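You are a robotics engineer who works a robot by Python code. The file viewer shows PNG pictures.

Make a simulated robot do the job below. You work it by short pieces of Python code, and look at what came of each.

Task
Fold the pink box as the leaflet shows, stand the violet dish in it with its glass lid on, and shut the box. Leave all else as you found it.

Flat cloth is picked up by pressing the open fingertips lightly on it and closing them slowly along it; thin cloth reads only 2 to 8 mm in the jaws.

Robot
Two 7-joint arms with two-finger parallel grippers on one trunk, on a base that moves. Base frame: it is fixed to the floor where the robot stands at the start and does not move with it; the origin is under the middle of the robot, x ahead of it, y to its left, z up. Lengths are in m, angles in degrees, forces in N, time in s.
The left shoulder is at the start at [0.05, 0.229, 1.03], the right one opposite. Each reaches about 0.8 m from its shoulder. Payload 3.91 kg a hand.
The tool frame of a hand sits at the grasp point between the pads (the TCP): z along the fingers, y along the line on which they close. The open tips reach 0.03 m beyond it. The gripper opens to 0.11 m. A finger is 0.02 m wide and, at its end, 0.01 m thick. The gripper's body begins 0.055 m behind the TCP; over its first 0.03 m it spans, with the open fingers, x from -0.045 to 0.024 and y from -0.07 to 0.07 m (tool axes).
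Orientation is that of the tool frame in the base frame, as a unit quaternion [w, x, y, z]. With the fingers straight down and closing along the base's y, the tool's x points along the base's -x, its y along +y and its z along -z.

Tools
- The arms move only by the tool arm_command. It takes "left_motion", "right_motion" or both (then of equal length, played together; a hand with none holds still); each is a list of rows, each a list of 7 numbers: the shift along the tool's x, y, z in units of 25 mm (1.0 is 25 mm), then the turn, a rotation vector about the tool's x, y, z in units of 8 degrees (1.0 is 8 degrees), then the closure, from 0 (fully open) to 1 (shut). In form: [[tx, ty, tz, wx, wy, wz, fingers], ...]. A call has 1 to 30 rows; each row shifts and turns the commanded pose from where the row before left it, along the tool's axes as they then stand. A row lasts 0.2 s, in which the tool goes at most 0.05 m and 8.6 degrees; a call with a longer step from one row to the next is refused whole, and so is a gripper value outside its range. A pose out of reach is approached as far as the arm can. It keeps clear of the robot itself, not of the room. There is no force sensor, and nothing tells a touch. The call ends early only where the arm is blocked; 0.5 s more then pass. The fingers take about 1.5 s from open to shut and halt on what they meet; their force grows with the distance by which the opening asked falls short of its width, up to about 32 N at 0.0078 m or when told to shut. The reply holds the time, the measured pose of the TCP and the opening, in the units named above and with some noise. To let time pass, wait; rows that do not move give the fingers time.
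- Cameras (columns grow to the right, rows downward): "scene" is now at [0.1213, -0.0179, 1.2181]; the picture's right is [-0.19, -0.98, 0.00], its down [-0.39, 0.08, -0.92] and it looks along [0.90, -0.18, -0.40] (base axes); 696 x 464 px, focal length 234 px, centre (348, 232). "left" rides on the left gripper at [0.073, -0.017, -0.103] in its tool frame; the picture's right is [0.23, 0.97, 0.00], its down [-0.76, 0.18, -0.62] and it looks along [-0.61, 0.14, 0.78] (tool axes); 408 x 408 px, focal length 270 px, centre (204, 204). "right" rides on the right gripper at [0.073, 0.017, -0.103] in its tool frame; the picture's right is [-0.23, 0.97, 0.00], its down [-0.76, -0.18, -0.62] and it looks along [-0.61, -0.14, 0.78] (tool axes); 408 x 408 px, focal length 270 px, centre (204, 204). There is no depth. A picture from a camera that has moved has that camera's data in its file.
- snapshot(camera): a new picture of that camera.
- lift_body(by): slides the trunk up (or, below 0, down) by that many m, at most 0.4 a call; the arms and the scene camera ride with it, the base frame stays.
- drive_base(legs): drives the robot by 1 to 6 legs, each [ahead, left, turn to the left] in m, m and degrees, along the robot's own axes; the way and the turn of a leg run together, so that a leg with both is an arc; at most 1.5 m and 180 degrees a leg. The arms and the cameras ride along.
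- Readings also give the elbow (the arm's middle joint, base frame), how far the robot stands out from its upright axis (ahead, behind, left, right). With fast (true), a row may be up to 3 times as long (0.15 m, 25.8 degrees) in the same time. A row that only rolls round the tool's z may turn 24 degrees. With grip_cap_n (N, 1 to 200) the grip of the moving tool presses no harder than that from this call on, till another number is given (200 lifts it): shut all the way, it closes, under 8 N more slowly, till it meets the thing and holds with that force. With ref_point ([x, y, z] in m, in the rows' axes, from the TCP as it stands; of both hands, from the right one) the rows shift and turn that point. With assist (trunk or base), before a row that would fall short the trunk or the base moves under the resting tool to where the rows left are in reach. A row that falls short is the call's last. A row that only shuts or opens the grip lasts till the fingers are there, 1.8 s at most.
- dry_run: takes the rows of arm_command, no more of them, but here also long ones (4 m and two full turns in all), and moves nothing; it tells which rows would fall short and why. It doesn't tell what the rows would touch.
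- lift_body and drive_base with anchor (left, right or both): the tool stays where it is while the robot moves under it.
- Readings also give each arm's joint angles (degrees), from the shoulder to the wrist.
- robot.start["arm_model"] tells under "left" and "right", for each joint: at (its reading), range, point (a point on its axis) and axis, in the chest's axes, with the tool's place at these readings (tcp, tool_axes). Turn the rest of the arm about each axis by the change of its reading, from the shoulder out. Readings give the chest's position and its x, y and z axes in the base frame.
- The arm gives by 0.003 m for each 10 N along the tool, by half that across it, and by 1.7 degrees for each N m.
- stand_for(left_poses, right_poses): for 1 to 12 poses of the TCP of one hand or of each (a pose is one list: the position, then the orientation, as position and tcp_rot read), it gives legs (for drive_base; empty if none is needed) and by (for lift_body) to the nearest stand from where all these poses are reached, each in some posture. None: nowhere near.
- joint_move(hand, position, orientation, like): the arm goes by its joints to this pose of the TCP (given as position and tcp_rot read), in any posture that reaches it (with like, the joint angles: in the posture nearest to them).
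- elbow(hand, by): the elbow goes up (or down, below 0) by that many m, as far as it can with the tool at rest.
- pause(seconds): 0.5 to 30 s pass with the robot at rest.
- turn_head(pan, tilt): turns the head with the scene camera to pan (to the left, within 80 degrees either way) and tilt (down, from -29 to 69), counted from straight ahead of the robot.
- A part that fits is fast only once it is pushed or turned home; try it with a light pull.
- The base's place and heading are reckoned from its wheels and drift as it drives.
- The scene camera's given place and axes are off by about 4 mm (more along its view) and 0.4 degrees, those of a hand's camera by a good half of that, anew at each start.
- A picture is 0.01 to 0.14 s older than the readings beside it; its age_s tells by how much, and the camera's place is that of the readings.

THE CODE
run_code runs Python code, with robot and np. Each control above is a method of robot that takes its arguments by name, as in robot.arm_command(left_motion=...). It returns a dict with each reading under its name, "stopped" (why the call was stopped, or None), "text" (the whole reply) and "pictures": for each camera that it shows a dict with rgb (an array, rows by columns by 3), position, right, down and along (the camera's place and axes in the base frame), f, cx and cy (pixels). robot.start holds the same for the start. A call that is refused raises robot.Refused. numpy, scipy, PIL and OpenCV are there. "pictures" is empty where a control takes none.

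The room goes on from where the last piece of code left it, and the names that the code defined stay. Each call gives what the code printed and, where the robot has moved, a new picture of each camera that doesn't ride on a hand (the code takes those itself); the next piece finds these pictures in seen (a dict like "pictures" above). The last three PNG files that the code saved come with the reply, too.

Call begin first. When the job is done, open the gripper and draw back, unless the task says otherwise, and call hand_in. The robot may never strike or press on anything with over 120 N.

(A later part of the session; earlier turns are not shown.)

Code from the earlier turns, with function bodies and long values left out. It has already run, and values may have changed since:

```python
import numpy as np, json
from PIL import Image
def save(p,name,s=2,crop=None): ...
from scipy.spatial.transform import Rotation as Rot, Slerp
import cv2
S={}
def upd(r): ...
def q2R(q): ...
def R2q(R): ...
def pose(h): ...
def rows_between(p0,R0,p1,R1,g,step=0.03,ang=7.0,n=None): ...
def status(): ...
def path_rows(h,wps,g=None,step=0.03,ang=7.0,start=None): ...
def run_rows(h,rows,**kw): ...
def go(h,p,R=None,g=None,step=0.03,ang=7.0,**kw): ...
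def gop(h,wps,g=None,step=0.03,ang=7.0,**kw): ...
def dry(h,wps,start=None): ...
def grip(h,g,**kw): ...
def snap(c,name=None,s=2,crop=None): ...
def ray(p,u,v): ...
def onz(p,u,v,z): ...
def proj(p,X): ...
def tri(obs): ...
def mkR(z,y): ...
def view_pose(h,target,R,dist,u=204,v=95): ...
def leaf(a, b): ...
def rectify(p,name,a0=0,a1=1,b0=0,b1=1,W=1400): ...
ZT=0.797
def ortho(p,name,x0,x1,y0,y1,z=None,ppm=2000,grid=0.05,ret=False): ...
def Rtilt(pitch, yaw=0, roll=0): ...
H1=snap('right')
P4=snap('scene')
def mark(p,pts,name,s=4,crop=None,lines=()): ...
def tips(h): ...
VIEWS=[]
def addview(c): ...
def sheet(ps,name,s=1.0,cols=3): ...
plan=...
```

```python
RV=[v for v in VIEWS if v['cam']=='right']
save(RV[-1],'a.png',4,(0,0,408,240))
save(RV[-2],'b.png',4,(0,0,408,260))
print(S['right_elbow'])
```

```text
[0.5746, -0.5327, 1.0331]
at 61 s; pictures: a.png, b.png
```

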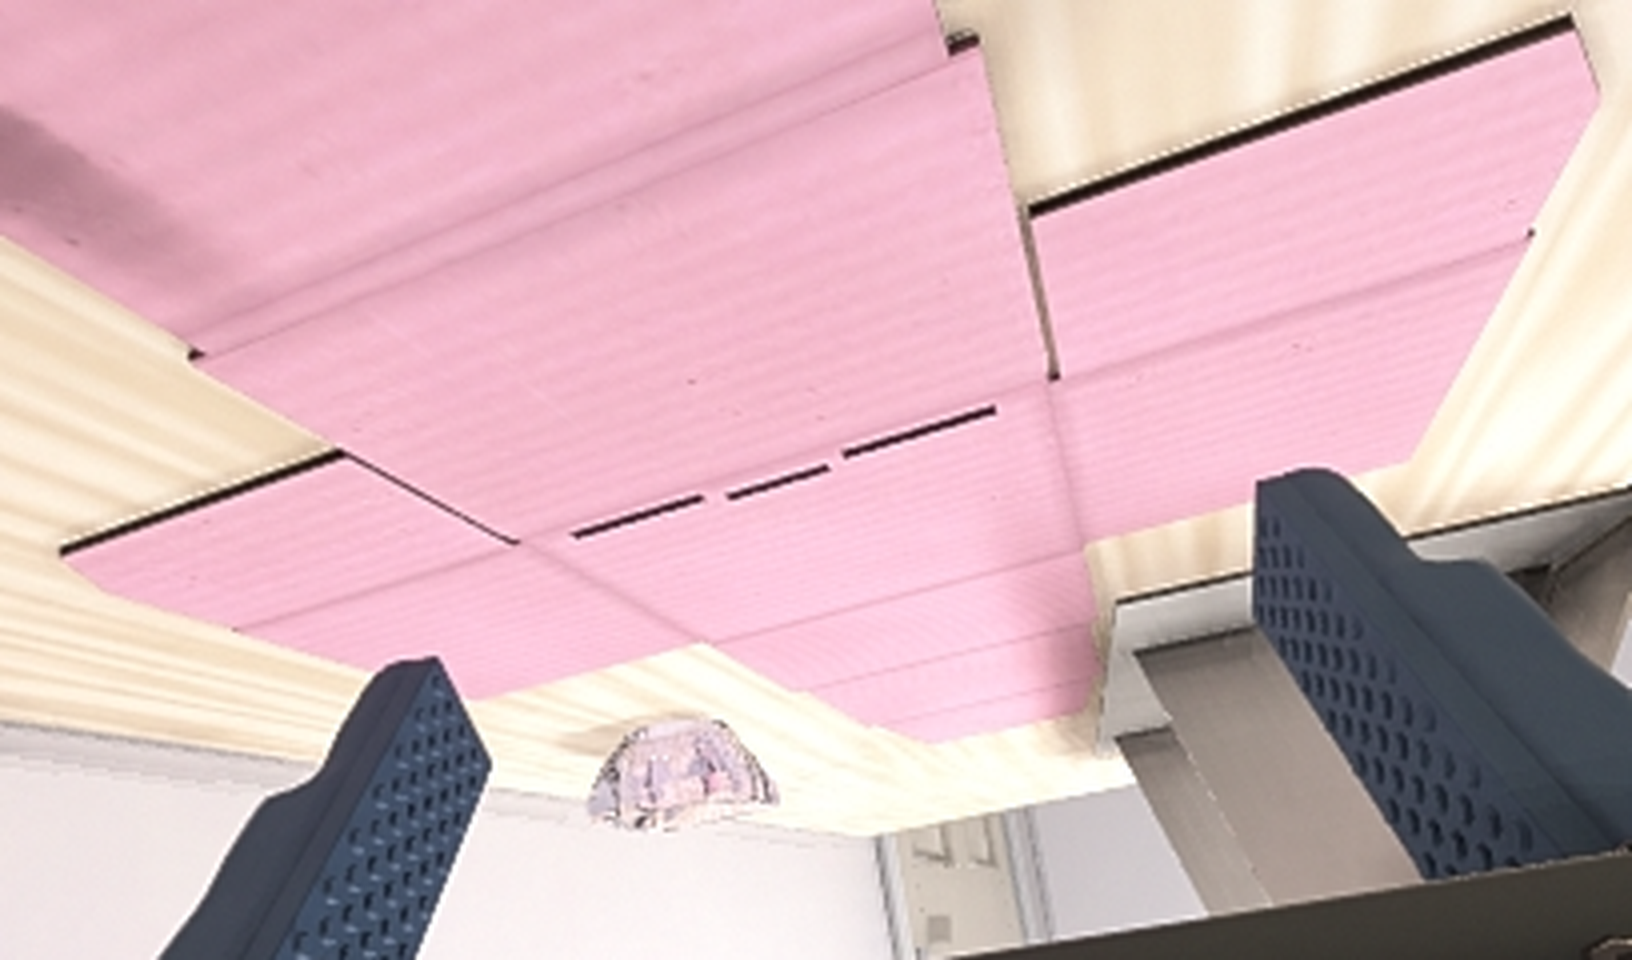

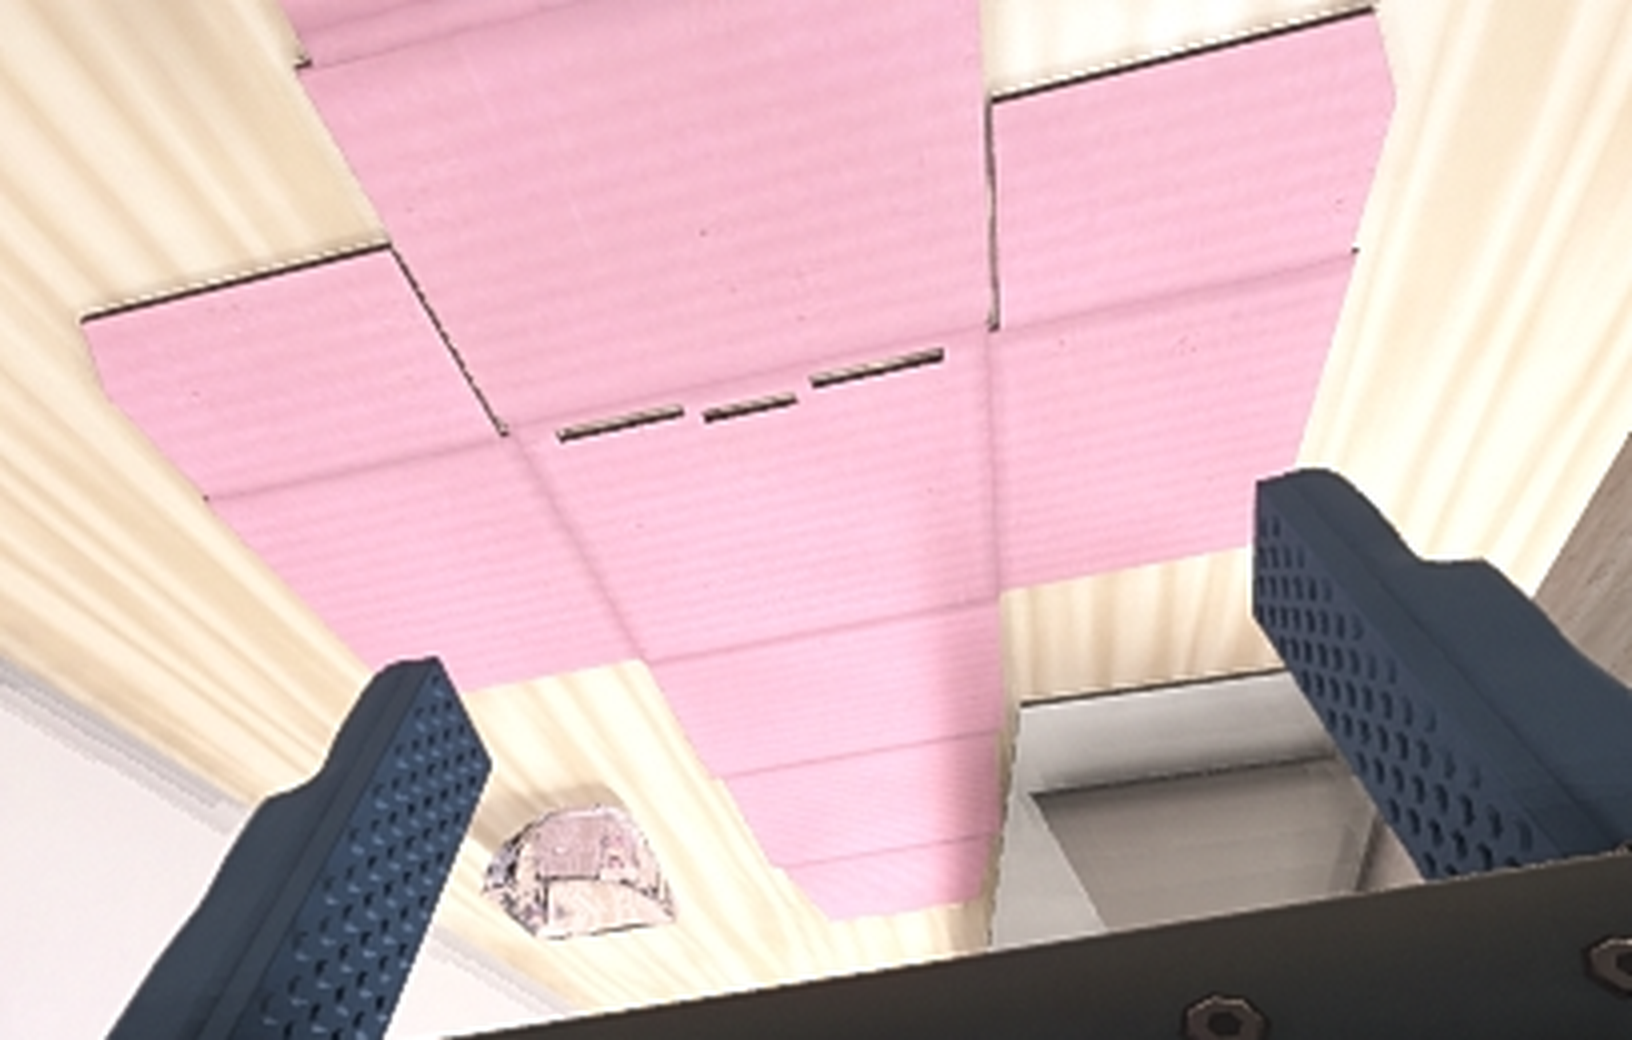

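```python
ims=[ortho(v,None,0.81,1.0,-0.26,-0.12,ppm=2000,ret=True) for v in RV]
while len(ims)%5: ims.append(np.zeros_like(ims[0]))
Image.fromarray(np.vstack([np.hstack(ims[i:i+5]) for i in range(0,len(ims),5)])).save('a.png')
```

```text
at 61 s; pictures: a.png
```

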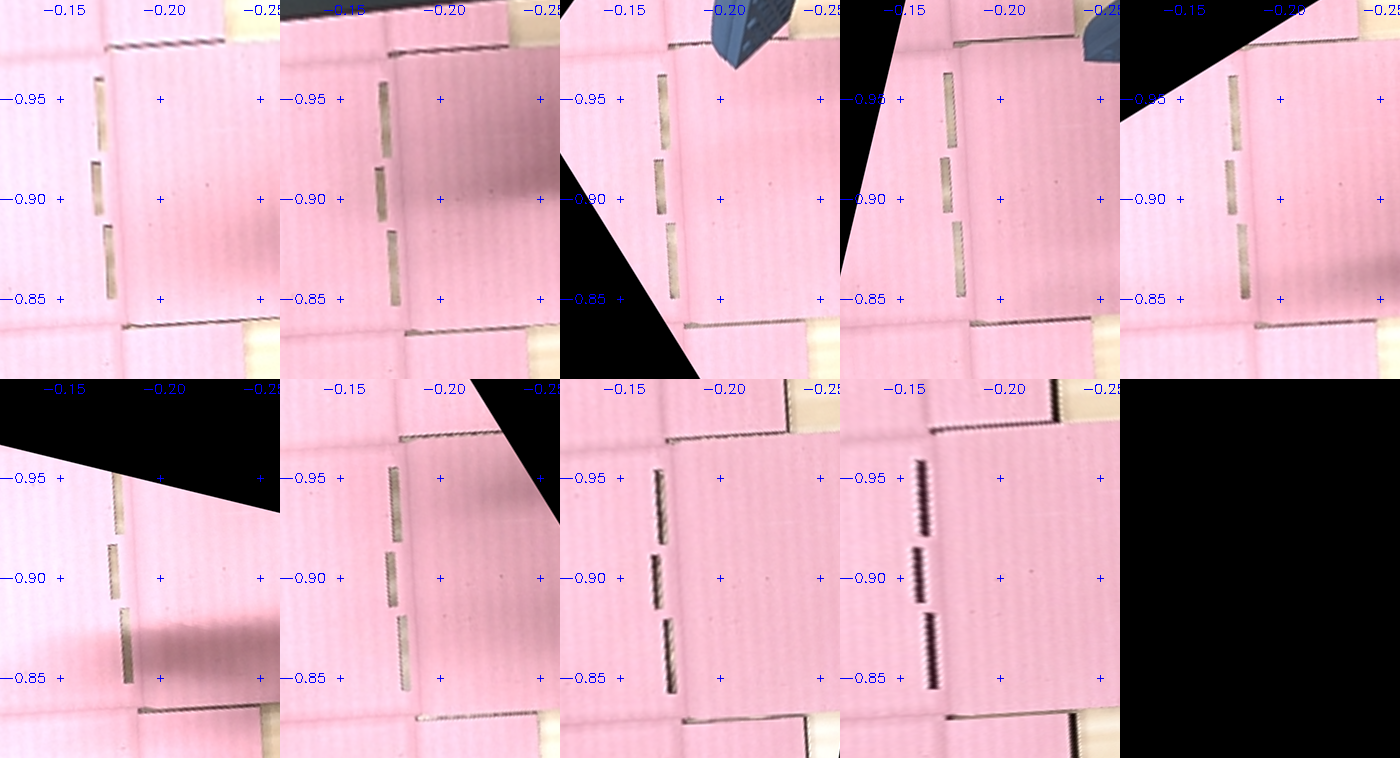

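```python
gop('right',[([0.85,-0.35,1.0],Rtilt(10,-260)),([0.72,-0.55,1.08],Rtilt(0,-200))])
addview('scene')
status();print(S['right_elbow'])
gop('left',[([0.62,-0.05,1.15],Rtilt(0,6))])
addview('scene')
print(S['left_elbow'],S['left_joint angles'])
plan=[(Rtilt(0,6),[0.86,-0.2,ZT],0.36),(Rtilt(-5,50),[0.86,-0.2,ZT],0.33),(Rtilt(10,95),[0.86,-0.2,ZT],0.33)]
for R,t,d in plan:
    tp=view_pose('left',t,R,d,204,100)
    txt=dry('left',[(tp,R)]);print(np.round(tp,3),txt[:300])
    if txt.startswith('every'):
        go('left',tp,R); upd(robot.pause(seconds=0.5)); addview('left'); addview('scene')
        print(S['left_joint angles'],S['left_elbow'])
```

```text
left [0.448  0.1843 1.1495] z [-0.002  0.006 -1.   ] y [-0.092  0.996  0.006] gap 0.1098 j [85.1, 118.6, -64.9, 137.6, 107.1, -102.2, 21.2]
right [ 0.72   -0.5481  1.0776] z [ 0.001  0.006 -1.   ] y [-0.341 -0.94  -0.006] gap 0.1101 j [60.5, 69.1, -52.0, 114.6, -95.0, 103.1, 66.9]
base [0.2934, -0.2551, 5.3] chest [0.2905, -0.2545, 1.2513] t 64.3
[0.5068, -0.7492, 1.2001]
[0.5151, 0.2193, 1.2598] [90.6, 49.0, -71.8, 125.1, 101.5, -104.9, 78.1]
[ 0.829 -0.211  1.037] every row is in reach
[83.9, 3.9, -83.5, 61.7, 81.7, -92.3, 57.7] [0.6265, 0.0086, 1.222]
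[ 0.861 -0.207  1.01 ] every row is in reach
[80.6, -1.2, -81.2, 44.1, 81.9, -89.8, 89.3] [0.6278, -0.0205, 1.2043]
[ 0.871 -0.259  1.001] left hand would fall short: row 6 (row 6: joint 2 at its end (1 is at the shoulder); short by 0.009 m and 6.0 degrees; no clear posture reaches the last pose from here; it does with the base 0.1 m ahead and 0.0 to the left; it does with the tool turned by [3.0, -29.0, -5.0] degrees about the base ax
at 72 s; pictures: scene
```

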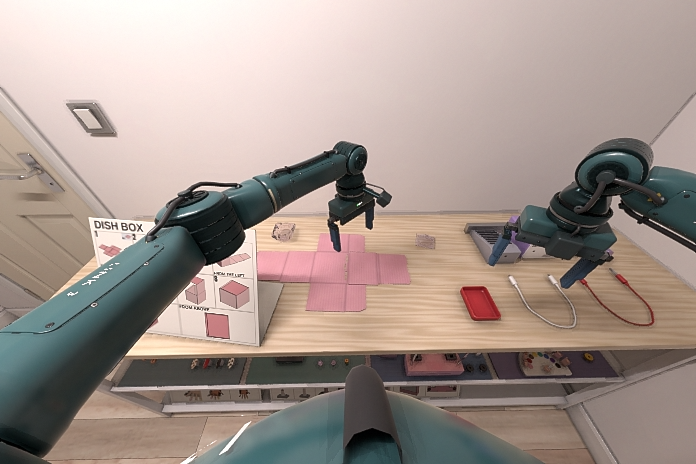

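```python
plan=[(Rtilt(0,-40),[0.86,-0.2,ZT],0.30),(Rtilt(5,-90),[0.88,-0.2,ZT],0.28),(Rtilt(25,-85),[0.88,-0.22,ZT],0.32),(Rtilt(-10,-135),[0.86,-0.19,ZT],0.32),(Rtilt(-20,-180),[0.88,-0.19,ZT],0.30),(Rtilt(-20,-215),[0.87,-0.17,ZT],0.31)]
for R,t,d in plan:
    tp=view_pose('left',t,R,d,204,100)
    txt=dry('left',[(tp,R)]);print(np.round(tp,3),txt[:200])
    if txt.startswith('every'):
        go('left',tp,R); upd(robot.pause(seconds=0.5)); addview('left'); addview('scene')
        print(S['left_joint angles'],S['left_elbow'],S['robot x, y, heading'])
        if S['left_elbow'][2]<1.13: break
LV=[v for v in VIEWS if v['cam']=='left']
sheet(LV,'sheet.png',0.85,4)
```

```text
[ 0.847 -0.193  0.98 ] every row is in reach
[79.9, 3.5, -87.8, 54.2, 80.9, -85.0, 5.4] [0.6246, 0.0069, 1.1972] [0.2933, -0.2551, 5.3]
[ 0.878 -0.177  0.96 ] every row is in reach
[77.5, 0.8, -85.0, 40.7, 82.3, -81.0, -56.2] [0.623, -0.0081, 1.1866] [0.2933, -0.2551, 5.3]
[ 0.866 -0.117  0.972] every row is in reach
[71.9, 21.2, -75.7, 58.8, 92.9, -73.7, -58.1] [0.5943, 0.0967, 1.1655] [0.2933, -0.2551, 5.3]
[ 0.846 -0.197  1.   ] every row is in reach
[83.8, 3.1, -92.6, 61.2, 76.0, -86.0, -81.2] [0.6251, 0.0021, 1.217] [0.2933, -0.2551, 5.3]
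[ 0.831 -0.187  0.974] every row is in reach
[83.4, 14.8, -98.8, 82.4, 66.1, -70.3, -112.0] [0.6152, 0.0676, 1.2132] [0.2933, -0.2551, 5.3]
[ 0.832 -0.138  0.984] every row is in reach
[85.2, 26.4, -98.5, 85.7, 78.8, -60.3, -157.8] [0.589, 0.1251, 1.22] [0.2933, -0.2551, 5.3]
at 87 s; pictures: scene, sheet.png
```

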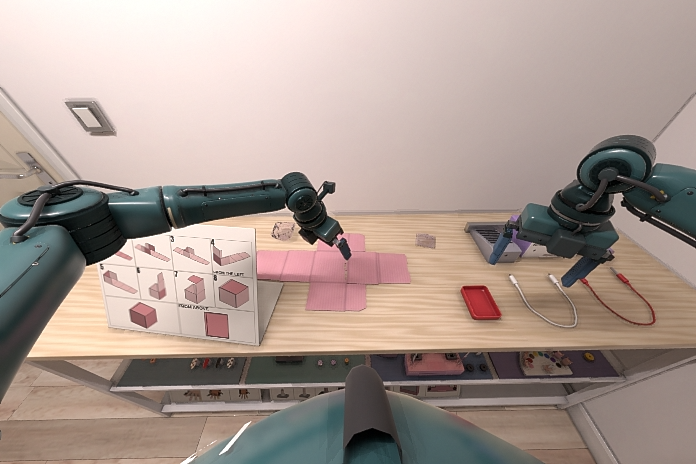

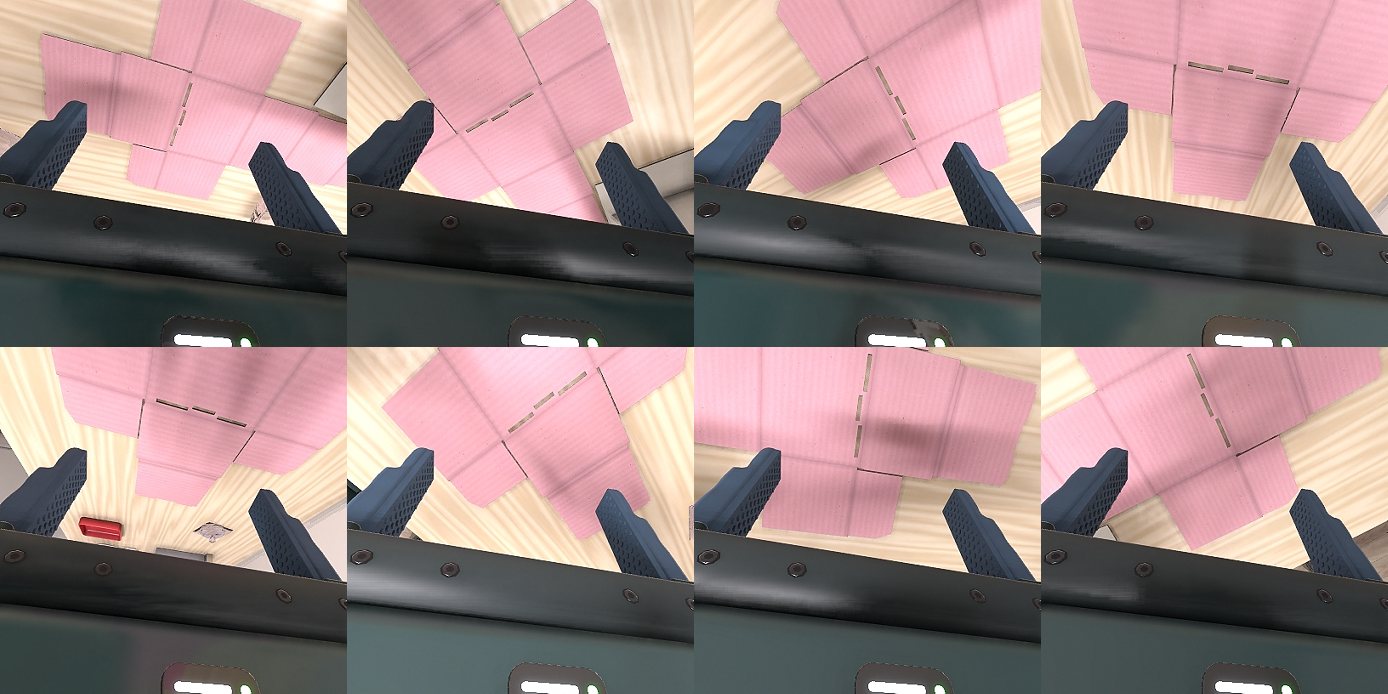

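```python
wps=[([0.80,-0.13,1.13],Rtilt(0,-150)),([0.80,-0.05,1.14],Rtilt(0,-30)),([0.86,0.04,1.14],Rtilt(8,10))]
print(dry('left',wps)[:200])
gop('left',wps); upd(robot.pause(seconds=0.5)); v=addview('left'); addview('scene')
print(S['left_joint angles'],S['left_elbow'])
save(v,'l.png',2.5,(0,0,408,280))
ortho(v,'o.png',0.78,1.14,-0.2,0.3,ppm=2600)
```

```text
every row is in reach
[105.8, 34.0, -102.4, 69.0, 98.5, -85.4, 38.6] [0.5592, 0.1588, 1.3152]
at 96 s; pictures: scene, l.png, o.png
```

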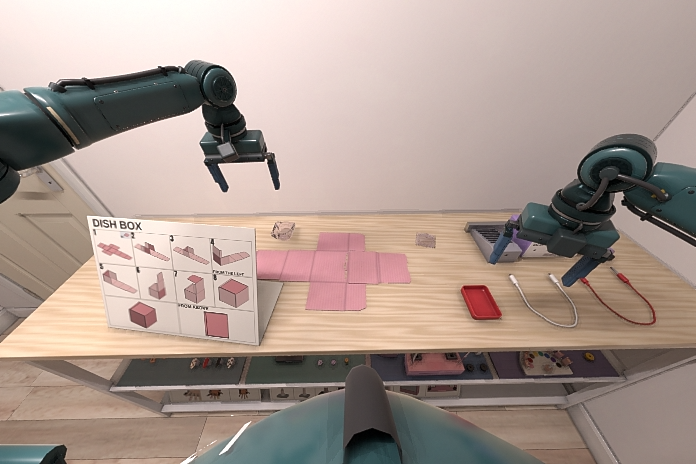

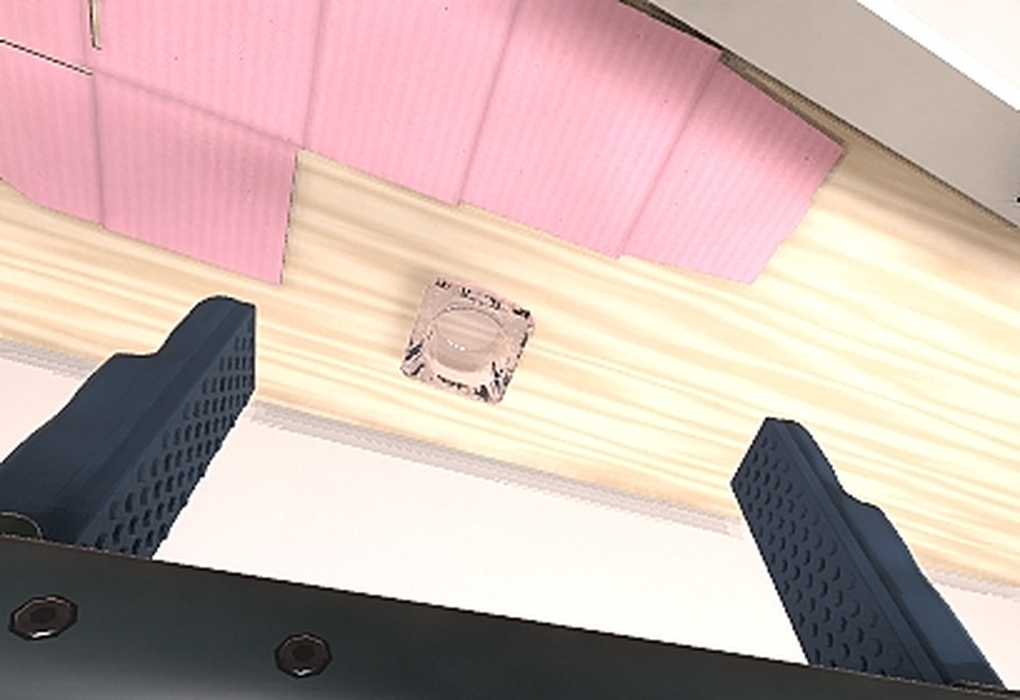

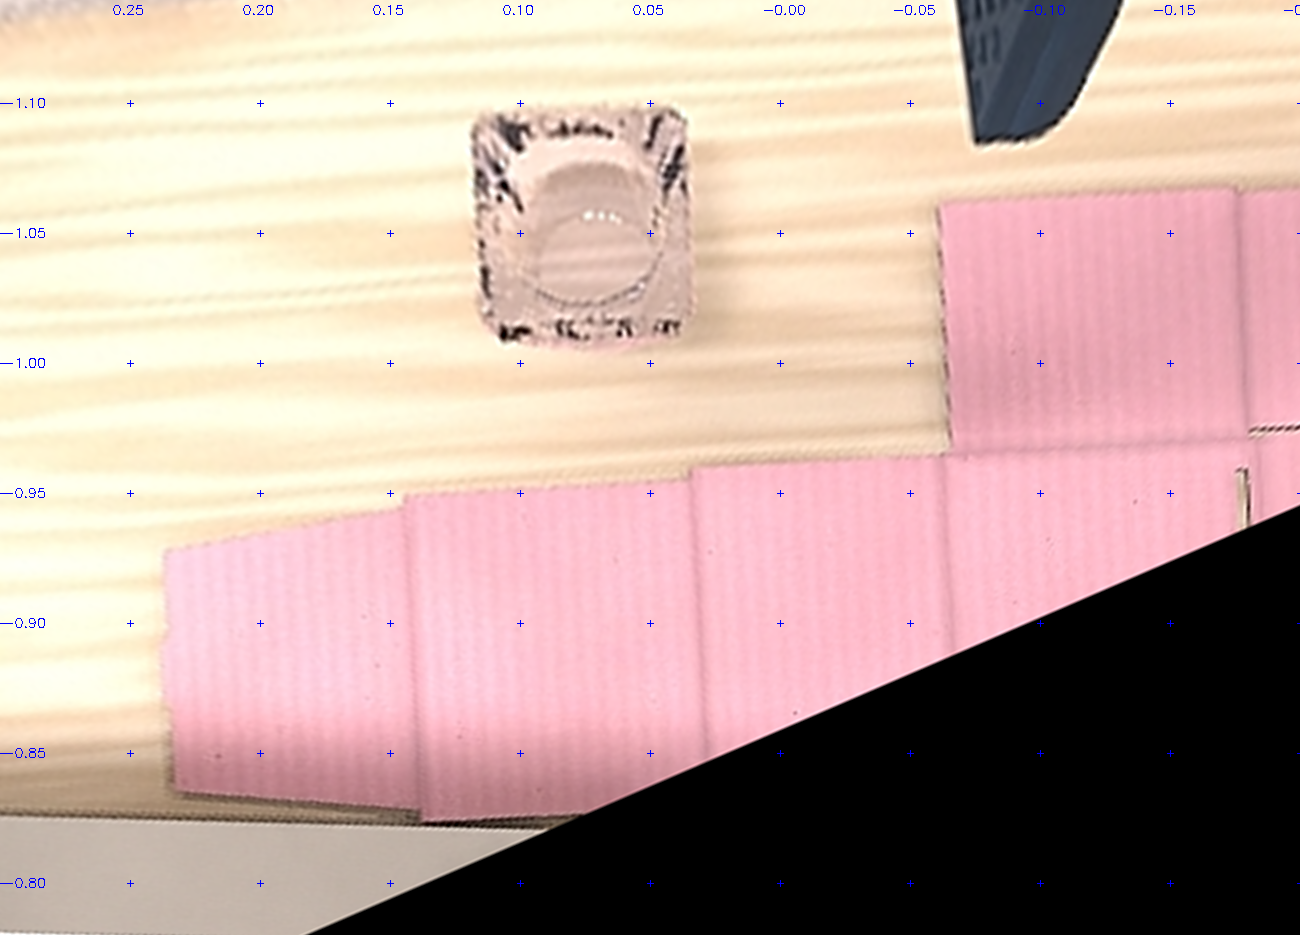

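```python
from scipy.optimize import least_squares
CAL={'left':np.zeros(6),'right':np.zeros(6),'scene':np.zeros(6)}
def cal(p,c=None,x=None):
    c=c or p['cam']; x=CAL[c] if x is None else x
    M=np.column_stack([p['right'],p['down'],p['along']]).astype(float)
    U,_,Vt=np.linalg.svd(M);M=U@Vt
    q=dict(p); q['position']=np.array(p['position'])+M@x[:3]
    M2=M@Rot.from_rotvec(x[3:6]).as_matrix()
    q['right'],q['down'],q['along']=M2[:,0],M2[:,1],M2[:,2]
    return q
def pinkness(rgb):
    f=rgb.astype(np.float32); k=(f[...,2]-f[...,1])/(f.sum(-1)+30)*600
    r=(f[...,0]-f[...,1])/(f.sum(-1)+30)*600
    return np.clip((k+2)/16,0,1)*np.clip(r/15,0,1)
def gripmask(p):
    m=np.ones(p['rgb'].shape[:2],np.uint8)
    f=p['rgb'].astype(int)
    bad=((f[...,2]>f[...,0]+4)|(f[...,1]>f[...,0]+4)).astype(np.uint8)
    bad=cv2.morphologyEx(bad,cv2.MORPH_OPEN,np.ones((3,3)))
    bad=cv2.dilate(bad,np.ones((9,9)))
    m[bad>0]=0
    if p['cam']!='scene':
        yy,xx=np.mgrid[:408,:408]
        lim=(212+xx*0.16) if p['cam']=='left' else (212+(408-xx)*0.16)
        m[yy>lim-5]=0
    return m
def patch(p,img,X,half,ppm=2000):
    n=int(half*ppm); o=(np.arange(-n,n+1))/ppm
    Xg,Yg=np.meshgrid(X[0]+o,X[1]+o,indexing='ij')
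    D=np.stack([Xg,Yg,np.full_like(Xg,X[2])],-1)-p['position'];zz=D@p['along']
    u=p['cx']+p['f']*(D@p['right'])/zz-0.5; v=p['cy']+p['f']*(D@p['down'])/zz-0.5
    return cv2.remap(img.astype(np.float32),u.astype(np.float32),v.astype(np.float32),cv2.INTER_LINEAR,borderValue=0)
F0=np.array([(0.961,-0.174),(0.922,-0.174),(0.890,-0.175),(0.851,-0.180),(0.98,-0.236),(0.838,-0.245),(0.978,-0.377),(0.856,-0.383),(1.064,-0.058),(1.066,-0.225),(0.968,-0.063),(0.831,-0.070),(0.736,-0.075),(0.752,-0.242)])
F=np.column_stack([F0,np.full(len(F0),0.801)])
HV=[v for v in VIEWS if v['cam']!='scene']; SV=[v for v in VIEWS if v['cam']=='scene']
for v in VIEWS: v['pk']=pinkness(v['rgb']); v['mk']=gripmask(v)
def match_all(F,views,search):
    obs=[]
    for j,X in enumerate(F):
        vis=[v for v in views if patch(cal(v),v['mk'],X,0.014+search*0.5).min()>0.5]
        hv=[v for v in vis if v['cam']!='scene']
        if len(hv)<2: continue
        sc=lambda v:(cal(v)['position'][2]-X[2])/np.linalg.norm(cal(v)['position']-X)**3
        ref=max(hv,key=sc); T=patch(cal(ref),ref['pk'],X,0.011)
        for v in vis:
            s=search*(2 if v['cam']=='scene' and search>0.008 else 1)
            I=patch(cal(v),v['pk'],X,0.011+s)
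            Tb=cv2.GaussianBlur(T,(0,0),3.0 if v['cam']=='scene' else 1.0)
            r=cv2.matchTemplate(I,Tb,cv2.TM_CCOEFF_NORMED)
            _,mx,_,(cx,cy)=cv2.minMaxLoc(r)
            if mx<0.8 or cx in(0,r.shape[1]-1) or cy in(0,r.shape[0]-1): continue
            sub=lambda a,b,c:0.5*(a-c)/(a-2*b+c)
            dy=cx+sub(r[cy,cx-1],r[cy,cx],r[cy,cx+1])-(r.shape[1]-1)/2
            dx=cy+sub(r[cy-1,cx],r[cy,cx],r[cy+1,cx])-(r.shape[0]-1)/2
            obs.append((v,j,proj(cal(v),X+np.array([dx,dy,0])/2000)))
    return obs
def bundle(obs,F):
    def un(x): return {'left':x[0:6],'right':x[6:12],'scene':x[12:18]},np.column_stack([x[19:].reshape(-1,2),np.full(len(F),x[18])])
    def res(x):
        C,P=un(x);r=[];cache={}
        for v,j,uv in obs:
            if id(v) not in cache: cache[id(v)]=cal(v,x=C[v['cam']])
            r+=list((proj(cache[id(v)],P[j])-uv)*(0.5 if v['cam']=='scene' else 1))
        for c in C: r+=list(C[c][:3]/0.004*0.6)+list(C[c][3:]/np.radians(0.4)*0.6)
        r+=list((P[:,:2]-F[:,:2]).ravel()*5)
        return np.array(r)
    x0=np.r_[CAL['left'],CAL['right'],CAL['scene'],F[0,2],F[:,:2].ravel()]
    s=least_squares(res,x0,loss='soft_l1',f_scale=0.7,x_scale=0.003)
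    C,P=un(s.x); r=res(s.x)[:2*len(obs)].reshape(-1,2)
    return C,P,r
for it,search in enumerate([0.012,0.005,0.004]):
    obs=match_all(F,HV+SV[:12:2]+SV[-3:],search)
    C,F,r=bundle(obs,F); CAL.update(C)
    print(len(obs),'z',F[0,2],{c:(sum(o[0]['cam']==c for o in obs),round(float(np.median(np.linalg.norm(r[[o[0]['cam']==c for o in obs]],axis=1))),2)) for c in C})
for c in C: print(c,np.round(C[c][:3]*1000,1),np.round(np.degrees(C[c][3:]),2))
```

```text
215 z 0.8022194883965695 {'left': (63, 0.59), 'right': (50, 0.62), 'scene': (102, 0.31)}
217 z 0.8020418429715636 {'left': (68, 0.59), 'right': (55, 0.63), 'scene': (94, 0.26)}
216 z 0.8019586200633 {'left': (67, 0.56), 'right': (55, 0.59), 'scene': (94, 0.26)}
left [-1.1  2.1 -3.6] [ 0.12  0.32 -0.54]
right [-4.6  2.6 -2.4] [ 0.01  0.27 -0.37]
scene [ -1.2  -1.7 -20.1] [ 0.21 -0.82  0.1 ]
at 96 s; pictures: none, as the robot has not moved
```

```python
def tipsS(Sd,h):
    p=np.array(Sd[h+'_position']);R=q2R(Sd[h+'_tcp_rot']);g=Sd[h+'_finger_gap']/2
    return [p+R@np.array([sx*0.01,sy*g,0.03]) for sx in(-1,1) for sy in(-1,1)]
mark(cal(SV[0]),tipsS(SV[0]['S'],'right'),'m.png',8,(310,190,430,270))
mark(cal(SV[-1]),tipsS(SV[-1]['S'],'right')+tipsS(SV[-1]['S'],'left'),'m3.png',3,(180,130,660,320))
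mark(cal(RV[0]),RV[0]['tips'],'ma.png',3,(60,90,380,220));mark(cal(LV[0]),LV[0]['tips'],'mb.png',3,(60,90,380,220))
Image.fromarray(np.vstack([np.array(Image.open('ma.png')),np.array(Image.open('mb.png'))])).save('m2.png')
Image.open('m.png').save('m.png');Image.open('m3.png').save('m3.png')
```

```text
at 96 s; pictures: m2.png, m.png, m3.png
```

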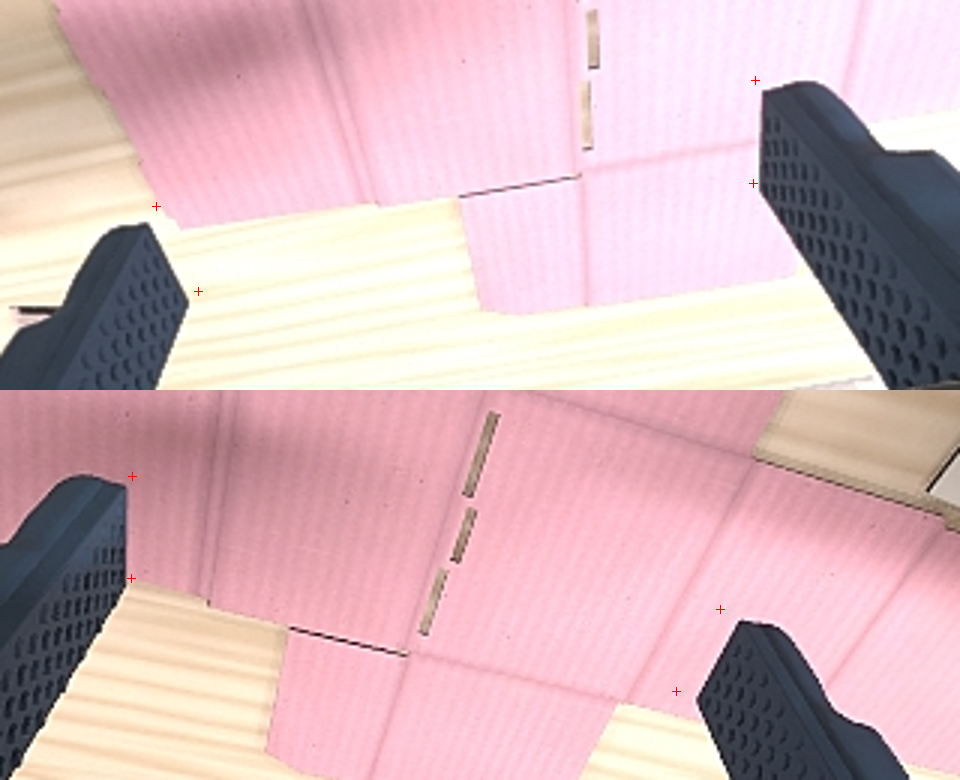

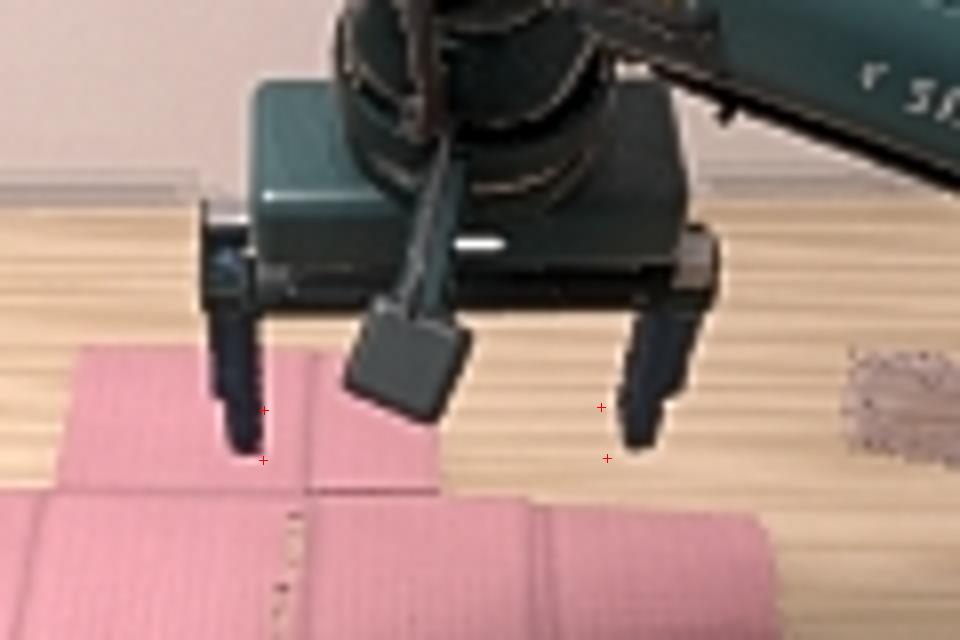

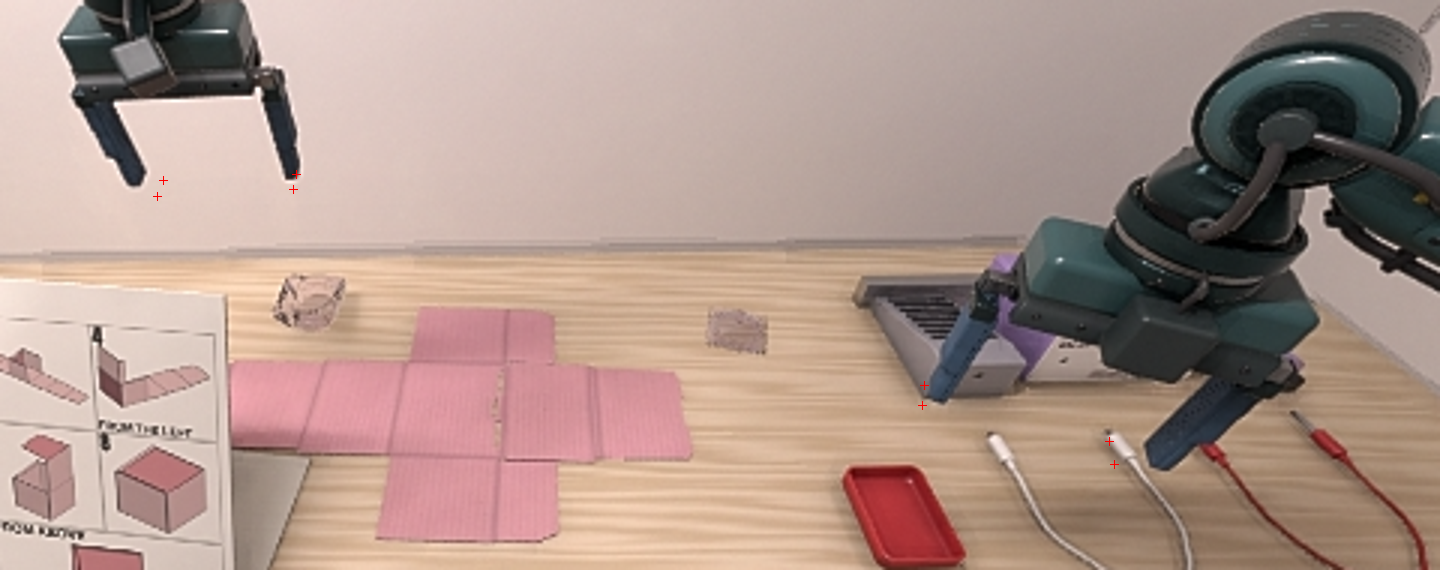

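```python
def tp_(Sd,h,loc): return np.array(Sd[h+'_position'])+q2R(Sd[h+'_tcp_rot'])@np.array(loc)
KN=[]
for v,h,uvs in[(RV[0],'right',[(123.0,190.7),(313.0,153.3),(109.3,164.0),(314.0,120.3)]),(LV[0],'left',[(101.7,155),(292,193),(102.0,122.3),(306.3,167)])]:
    for X,uv in zip(v['tips'],uvs): KN.append((v,X,np.array(uv),0.8))
v=SV[0]
KN+=[(v,tp_(v['S'],'right',[0.01,0.0595,0.029]),np.array([310+244/8,190+452/8]),1.5),(v,tp_(v['S'],'right',[0.01,-0.0595,0.029]),np.array([310+638/8,190+446/8]),1.5)]
v=SV[-1]
for h,loc,uv in[('left',[0.01,0.0595,0.029],(136,185)),('left',[0.01,-0.0595,0.029],(292,179)),('right',[-0.01,-0.0595,0.029],(936,401)),('right',[-0.01,0.0595,0.029],(1159,467))]:
    KN.append((v,tp_(v['S'],h,loc),np.array([180+uv[0]/3,130+uv[1]/3]),1.5))
def bundle(obs,F):
    def un(x): return {'left':x[0:6],'right':x[6:12],'scene':x[12:18]},np.column_stack([x[19:].reshape(-1,2),np.full(len(F),x[18])])
    def res(x):
        C,P=un(x);r=[];cache={}
        for v,j,uv in obs:
            if id(v) not in cache: cache[id(v)]=cal(v,x=C[v['cam']])
            r+=list((proj(cache[id(v)],P[j])-uv)*(0.4 if v['cam']=='scene' else 1))
        for v,X,uv,w in KN: r+=list((proj(cal(v,x=C[v['cam']]),X)-uv)*w)
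        for c in C: r+=list(C[c][:3]/0.004*0.6)+list(C[c][3:]/np.radians(0.4)*0.6)
        r+=list((P[:,:2]-F[:,:2]).ravel()*5)
        return np.array(r)
    x0=np.r_[CAL['left'],CAL['right'],CAL['scene'],F[0,2],F[:,:2].ravel()]
    s=least_squares(res,x0,loss='soft_l1',f_scale=1.0,x_scale=0.003)
    C,P=un(s.x); rr=res(s.x); r=rr[:2*len(obs)].reshape(-1,2)
    print(np.round(rr[2*len(obs):2*len(obs)+2*len(KN)].reshape(-1,2),1).tolist())
    return C,P,r
for it,search in enumerate([0.005,0.004]):
    obs=match_all(F,HV+SV[:12:2]+SV[-3:],search)
    C,F,r=bundle(obs,F); CAL.update(C)
    print(len(obs),'z',F[0,2],{c:(sum(o[0]['cam']==c for o in obs),round(float(np.median(np.linalg.norm(r[[o[0]['cam']==c for o in obs]],axis=1))),2)) for c in C})
for c in C: print(c,np.round(C[c][:3]*1000,1),np.round(np.degrees(C[c][3:]),2))
for v in HV:
    idx=[i for i,o in enumerate(obs) if o[0] is v]
    print(v['cam'],len(idx),np.round(r[idx].mean(0),2),np.round(r[idx].std(0),2))
```

```text
[[0.5, -0.4], [0.1, 0.6], [-0.1, -1.9], [0.3, -1.0], [0.0, 0.5], [-2.4, 0.5], [0.0, -1.3], [-1.6, -1.1], [0.7, -0.2], [-0.6, 0.3], [0.4, 0.1], [-0.6, -0.4], [0.3, -0.1], [-1.4, 0.1]]
218 z 0.8021427588105146 {'left': (67, 0.69), 'right': (55, 0.83), 'scene': (96, 0.33)}
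[[0.6, -0.4], [0.1, 0.5], [-0.0, -1.8], [0.2, -1.1], [0.2, 0.5], [-2.4, 0.3], [0.2, -1.2], [-1.6, -1.3], [0.9, -0.2], [-0.5, 0.3], [0.3, 0.3], [-0.6, -0.3], [0.5, -0.2], [-1.1, 0.1]]
202 z 0.802057381128874 {'left': (68, 0.66), 'right': (55, 0.84), 'scene': (79, 0.31)}
left [-2.6 -0.6  1. ] [-0.02  0.5  -0.28]
right [-4.4 -0.2  1.1] [-0.22  0.26 -0.31]
scene [-3.2  1.3  2.6] [ 0.12 -0.71  0.14]
right 9 [ 0.24 -0.63] [0.19 0.29]
right 7 [1.1  1.15] [0.3  0.19]
right 5 [ 0.59 -0.27] [0.17 0.12]
right 5 [-0.64  0.97] [0.06 0.25]
right 6 [0.1  0.43] [0.18 0.26]
right 4 [-0.74  0.01] [0.04 0.13]
right 7 [-0.98 -0.  ] [0.26 0.24]
right 8 [-0.51 -0.18] [0.57 0.3 ]
right 4 [ 0.58 -0.94] [0.33 0.31]
left 11 [-0.44 -0.21] [0.35 0.2 ]
left 8 [1.21 0.41] [0.32 0.21]
left 8 [-0.78  0.32] [0.16 0.28]
left 8 [0.43 0.38] [0.24 0.12]
left 10 [-0.27  0.07] [0.28 0.14]
left 10 [-0.15 -0.61] [0.26 0.35]
left 6 [0.48 0.4 ] [0.26 0.39]
left 6 [ 0.46 -0.3 ] [0.33 0.12]
left 1 [ 0.8  -1.29] [0. 0.]
at 96 s; pictures: none, as the robot has not moved
```

```python
ZC=0.802; ZT=0.800
def snap(c,name=None,s=2,crop=None):
    r=robot.snapshot(camera=c); p=dict(r['pictures'][c]); p['cam']=c; p=cal(p)
    if name: save(p,name,s,crop)
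    return p
def frame(x,y,yaw,z=0.802):
    T=np.eye(4);T[:3,:3]=Rot.from_euler('z',yaw,degrees=True).as_matrix();T[:3,3]=[x,y,z];return T
def W(T,P): return T[:3,:3]@np.array(P,float)+T[:3,3]
def plane_view(p,T,a0,a1,b0,b1,h=0,ppm=2000,img=None):
    A,Bm=np.meshgrid(a0+(np.arange(int((a1-a0)*ppm))+.5)/ppm,b1-(np.arange(int((b1-b0)*ppm))+.5)/ppm)
    D=np.stack([A,Bm,np.full_like(A,h)],-1)@T[:3,:3].T+T[:3,3]-p['position'];zz=np.maximum(D@p['along'],1e-3)
    u=p['cx']+p['f']*(D@p['right'])/zz-0.5; v=p['cy']+p['f']*(D@p['down'])/zz-0.5
    return cv2.remap((p['rgb'] if img is None else img).astype(np.float32),u.astype(np.float32),v.astype(np.float32),cv2.INTER_CUBIC),np.linalg.norm(D,axis=-1)
def gridon(im,a0,a1,b0,b1,ppm,g=0.02):
    im=np.ascontiguousarray(np.clip(im,0,255).astype(np.uint8))
    for a in np.arange(np.ceil(a0/g)*g,a1,g):
        c=int((a-a0)*ppm); cv2.putText(im,'%d'%round(a*1000),(c-12,12),0,0.38,(0,0,255),1)
        for b in np.arange(np.ceil(b0/g)*g,b1,g): cv2.drawMarker(im,(c,int((b1-b)*ppm)),(0,0,255),cv2.MARKER_CROSS,5,1)
    for b in np.arange(np.ceil(b0/g)*g,b1,g): cv2.putText(im,'%d'%round(b*1000),(0,int((b1-b)*ppm)+4),0,0.38,(0,0,255),1)
    return im
def mosaic(views,T,box,ppm):
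    acc=0;ws=0
    for v in views:
        q=cal(v);im,d=plane_view(q,T,*box,0,ppm);m,_=plane_view(q,T,*box,0,ppm,v['mk'])
        w=(m>0.9)*((q['position'][2]-0.8)/d**3)**4
        acc=acc+im*w[...,None];ws=ws+w
    return acc/np.maximum(ws,1e-9)[...,None]
TB=frame(0.9025,-0.1235,-86.9)
box=(-0.08,0.28,-0.18,0.18)
Image.fromarray(gridon(mosaic(HV[:7]+LV[:-1],TB,box,3600),*box,3600)).save('a.png')
box=(-0.38,-0.02,-0.1,0.1)
Image.fromarray(gridon(mosaic(LV[-1:]+LV[:1],TB,box,3600),*box,3600)).save('b.png')
```

```text
at 96 s; pictures: a.png, b.png
```

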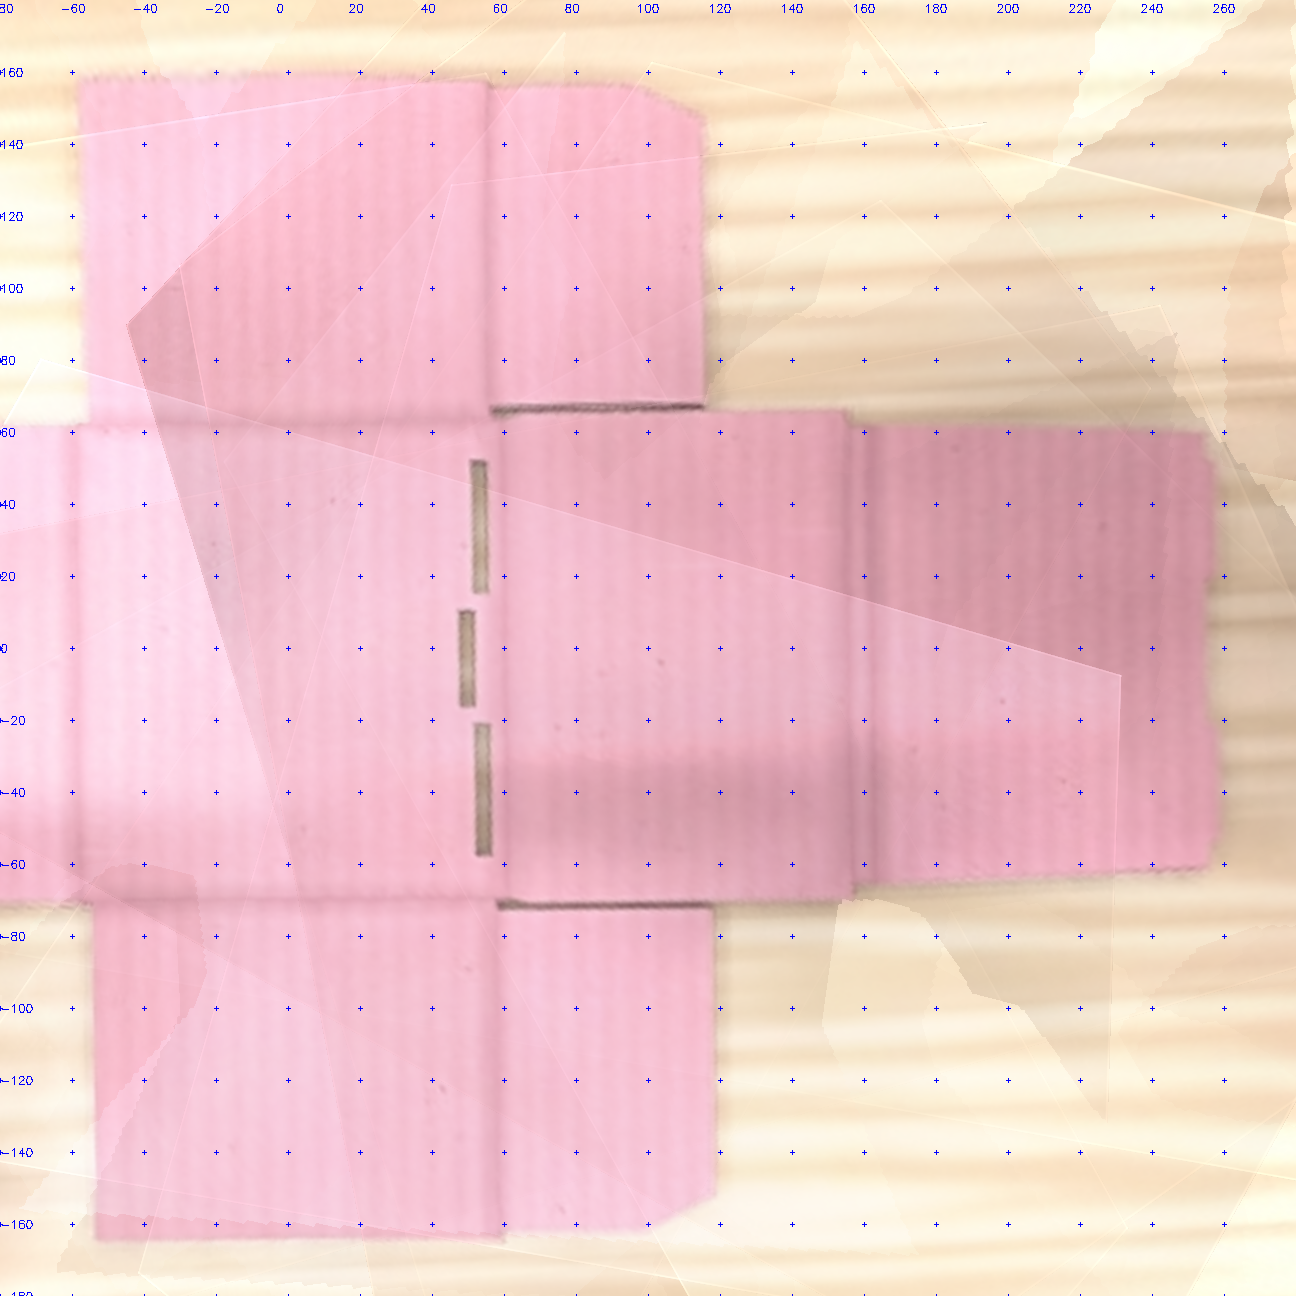

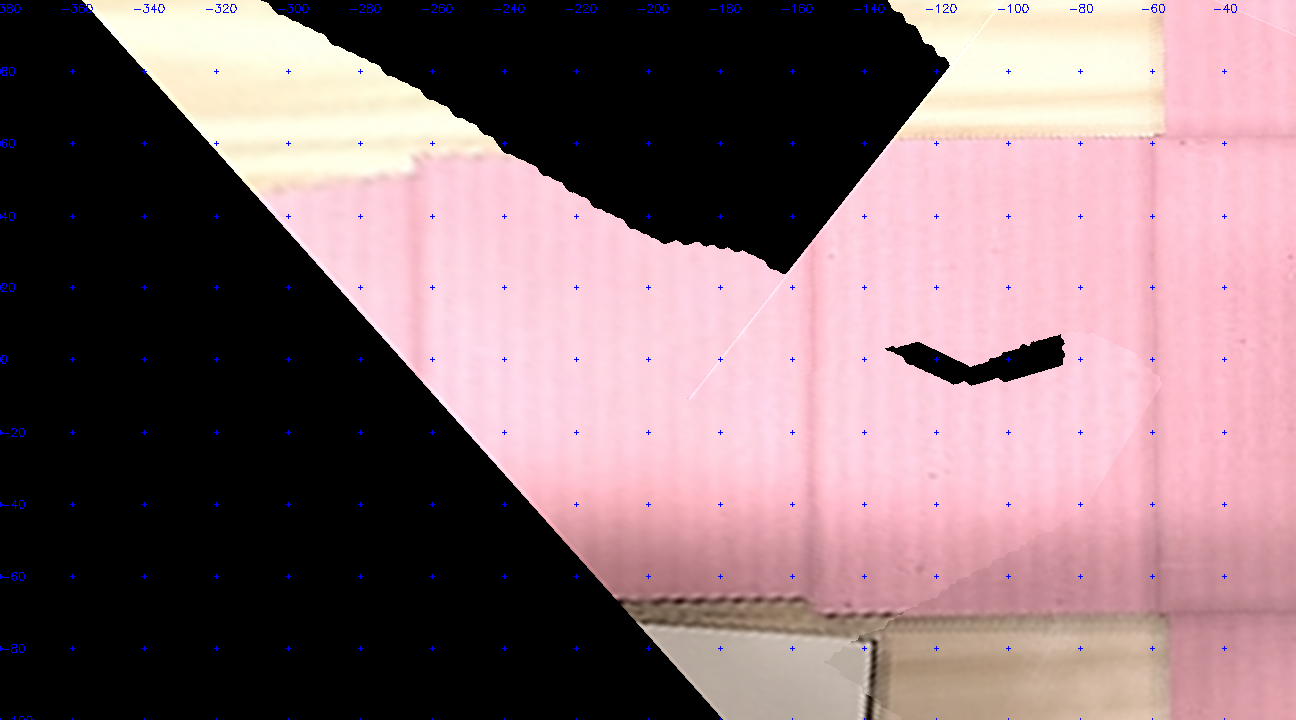

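```python
def Tm(R=None,p=(0,0,0)):
    T=np.eye(4)
    if R is not None: T[:3,:3]=R
    T[:3,3]=p; return T
Rx=lambda d:Rot.from_euler('x',d,degrees=True).as_matrix()
Ry=lambda d:Rot.from_euler('y',d,degrees=True).as_matrix()
Rz=lambda d:Rot.from_euler('z',d,degrees=True).as_matrix()
def hinge(R,p): return Tm(None,p)@Tm(R)@Tm(None,-np.array(p))
HZ=-0.001
POLY={'bottom':[(-.0595,-.066),(.0595,-.066),(.0595,.066),(-.0595,.066)],
'sp':[(-.0565,.066),(.0565,.066),(.0565,.1605),(-.0565,.1605)],
'ep':[(.0565,.070),(.1165,.070),(.1165,.151),(.099,.159),(.0565,.159)],
'front':[(.0595,-.068),(.155,-.068),(.155,.068),(.0595,.068)],
'rim':[(.155,-.0645),(.162,-.0645),(.162,.0645),(.155,.0645)],
'inner':[(.162,-.0645),(.2545,-.0605),(.2545,-.053),(.257,-.051),(.257,-.022),(.2545,-.02),(.2545,.02),(.257,.022),(.257,.051),(.2545,.053),(.2545,.0605),(.162,.0645)],
'back':[(-.1555,-.066),(-.0595,-.066),(-.0595,.066),(-.1555,.066)],
'lid':[(-.266,-.062),(-.1555,-.062),(-.1555,.062),(-.266,.062)],
'tuck':[(-.358,-.046),(-.266,-.058),(-.266,.058),(-.358,.046),(-.358,.012),(-.360,.01),(-.360,-.01),(-.358,-.012)]}
POLY['sm']=[(a,-b) for a,b in POLY['sp']];POLY['em']=[(a,-b) for a,b in POLY['ep']]
ANG=dict(sp=0,sm=0,ep=0,em=0,front=0,rim=0,inner=0,back=0,lid=0,tuck=0)
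def boxT(T,A):
    o={'bottom':T}
    o['sp']=T@hinge(Rx(A['sp']),(0,.066,HZ)); o['sm']=T@hinge(Rx(-A['sm']),(0,-.066,HZ))
    o['ep']=o['sp']@hinge(Ry(-A['ep']),(.0565,0,HZ)); o['em']=o['sm']@hinge(Ry(-A['em']),(.0565,0,HZ))
    o['front']=T@hinge(Ry(-A['front']),(.0595,0,HZ)); o['rim']=o['front']@hinge(Ry(-A['rim']),(.155,0,HZ)); o['inner']=o['rim']@hinge(Ry(-A['inner']),(.162,0,HZ))
    o['back']=T@hinge(Ry(A['back']),(-.0595,0,HZ)); o['lid']=o['back']@hinge(Ry(A['lid']),(-.1555,0,HZ)); o['tuck']=o['lid']@hinge(Ry(A['tuck']),(-.266,0,HZ))
    return o
def boxpolys(T,A):
    o=boxT(T,A); return {k:np.array([W(o[k],(a,b,0)) for a,b in POLY[k]]) for k in POLY}
def boxlines(T,A,keys=None):
    L=[]
    for k,P in boxpolys(T,A).items():
        if keys and k not in keys: continue
        L+=[(P[i],P[(i+1)%len(P)]) for i in range(len(P))]
    return L
c=W(TB,(0.0007,-0.003,0)); TB=frame(c[0],c[1],-86.35); print(c)
gop('left',[([0.62,0.0,1.17],Rtilt(0,6))])
upd(robot.pause(seconds=0.5))
P5=snap('scene')
ortho(P5,'o.png',0.55,1.25,-0.7,0.3,ppm=1400)
mark(cal(LV[0]),[],'m.png',3,(0,0,408,260),boxlines(TB,ANG))
mark(cal(LV[-1]),[],'m2.png',3,(0,0,408,260),boxlines(TB,ANG))
```

```text
[ 0.89954225 -0.12436121  0.802     ]
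at 98 s; pictures: scene, o.png, m.png, m2.png
```

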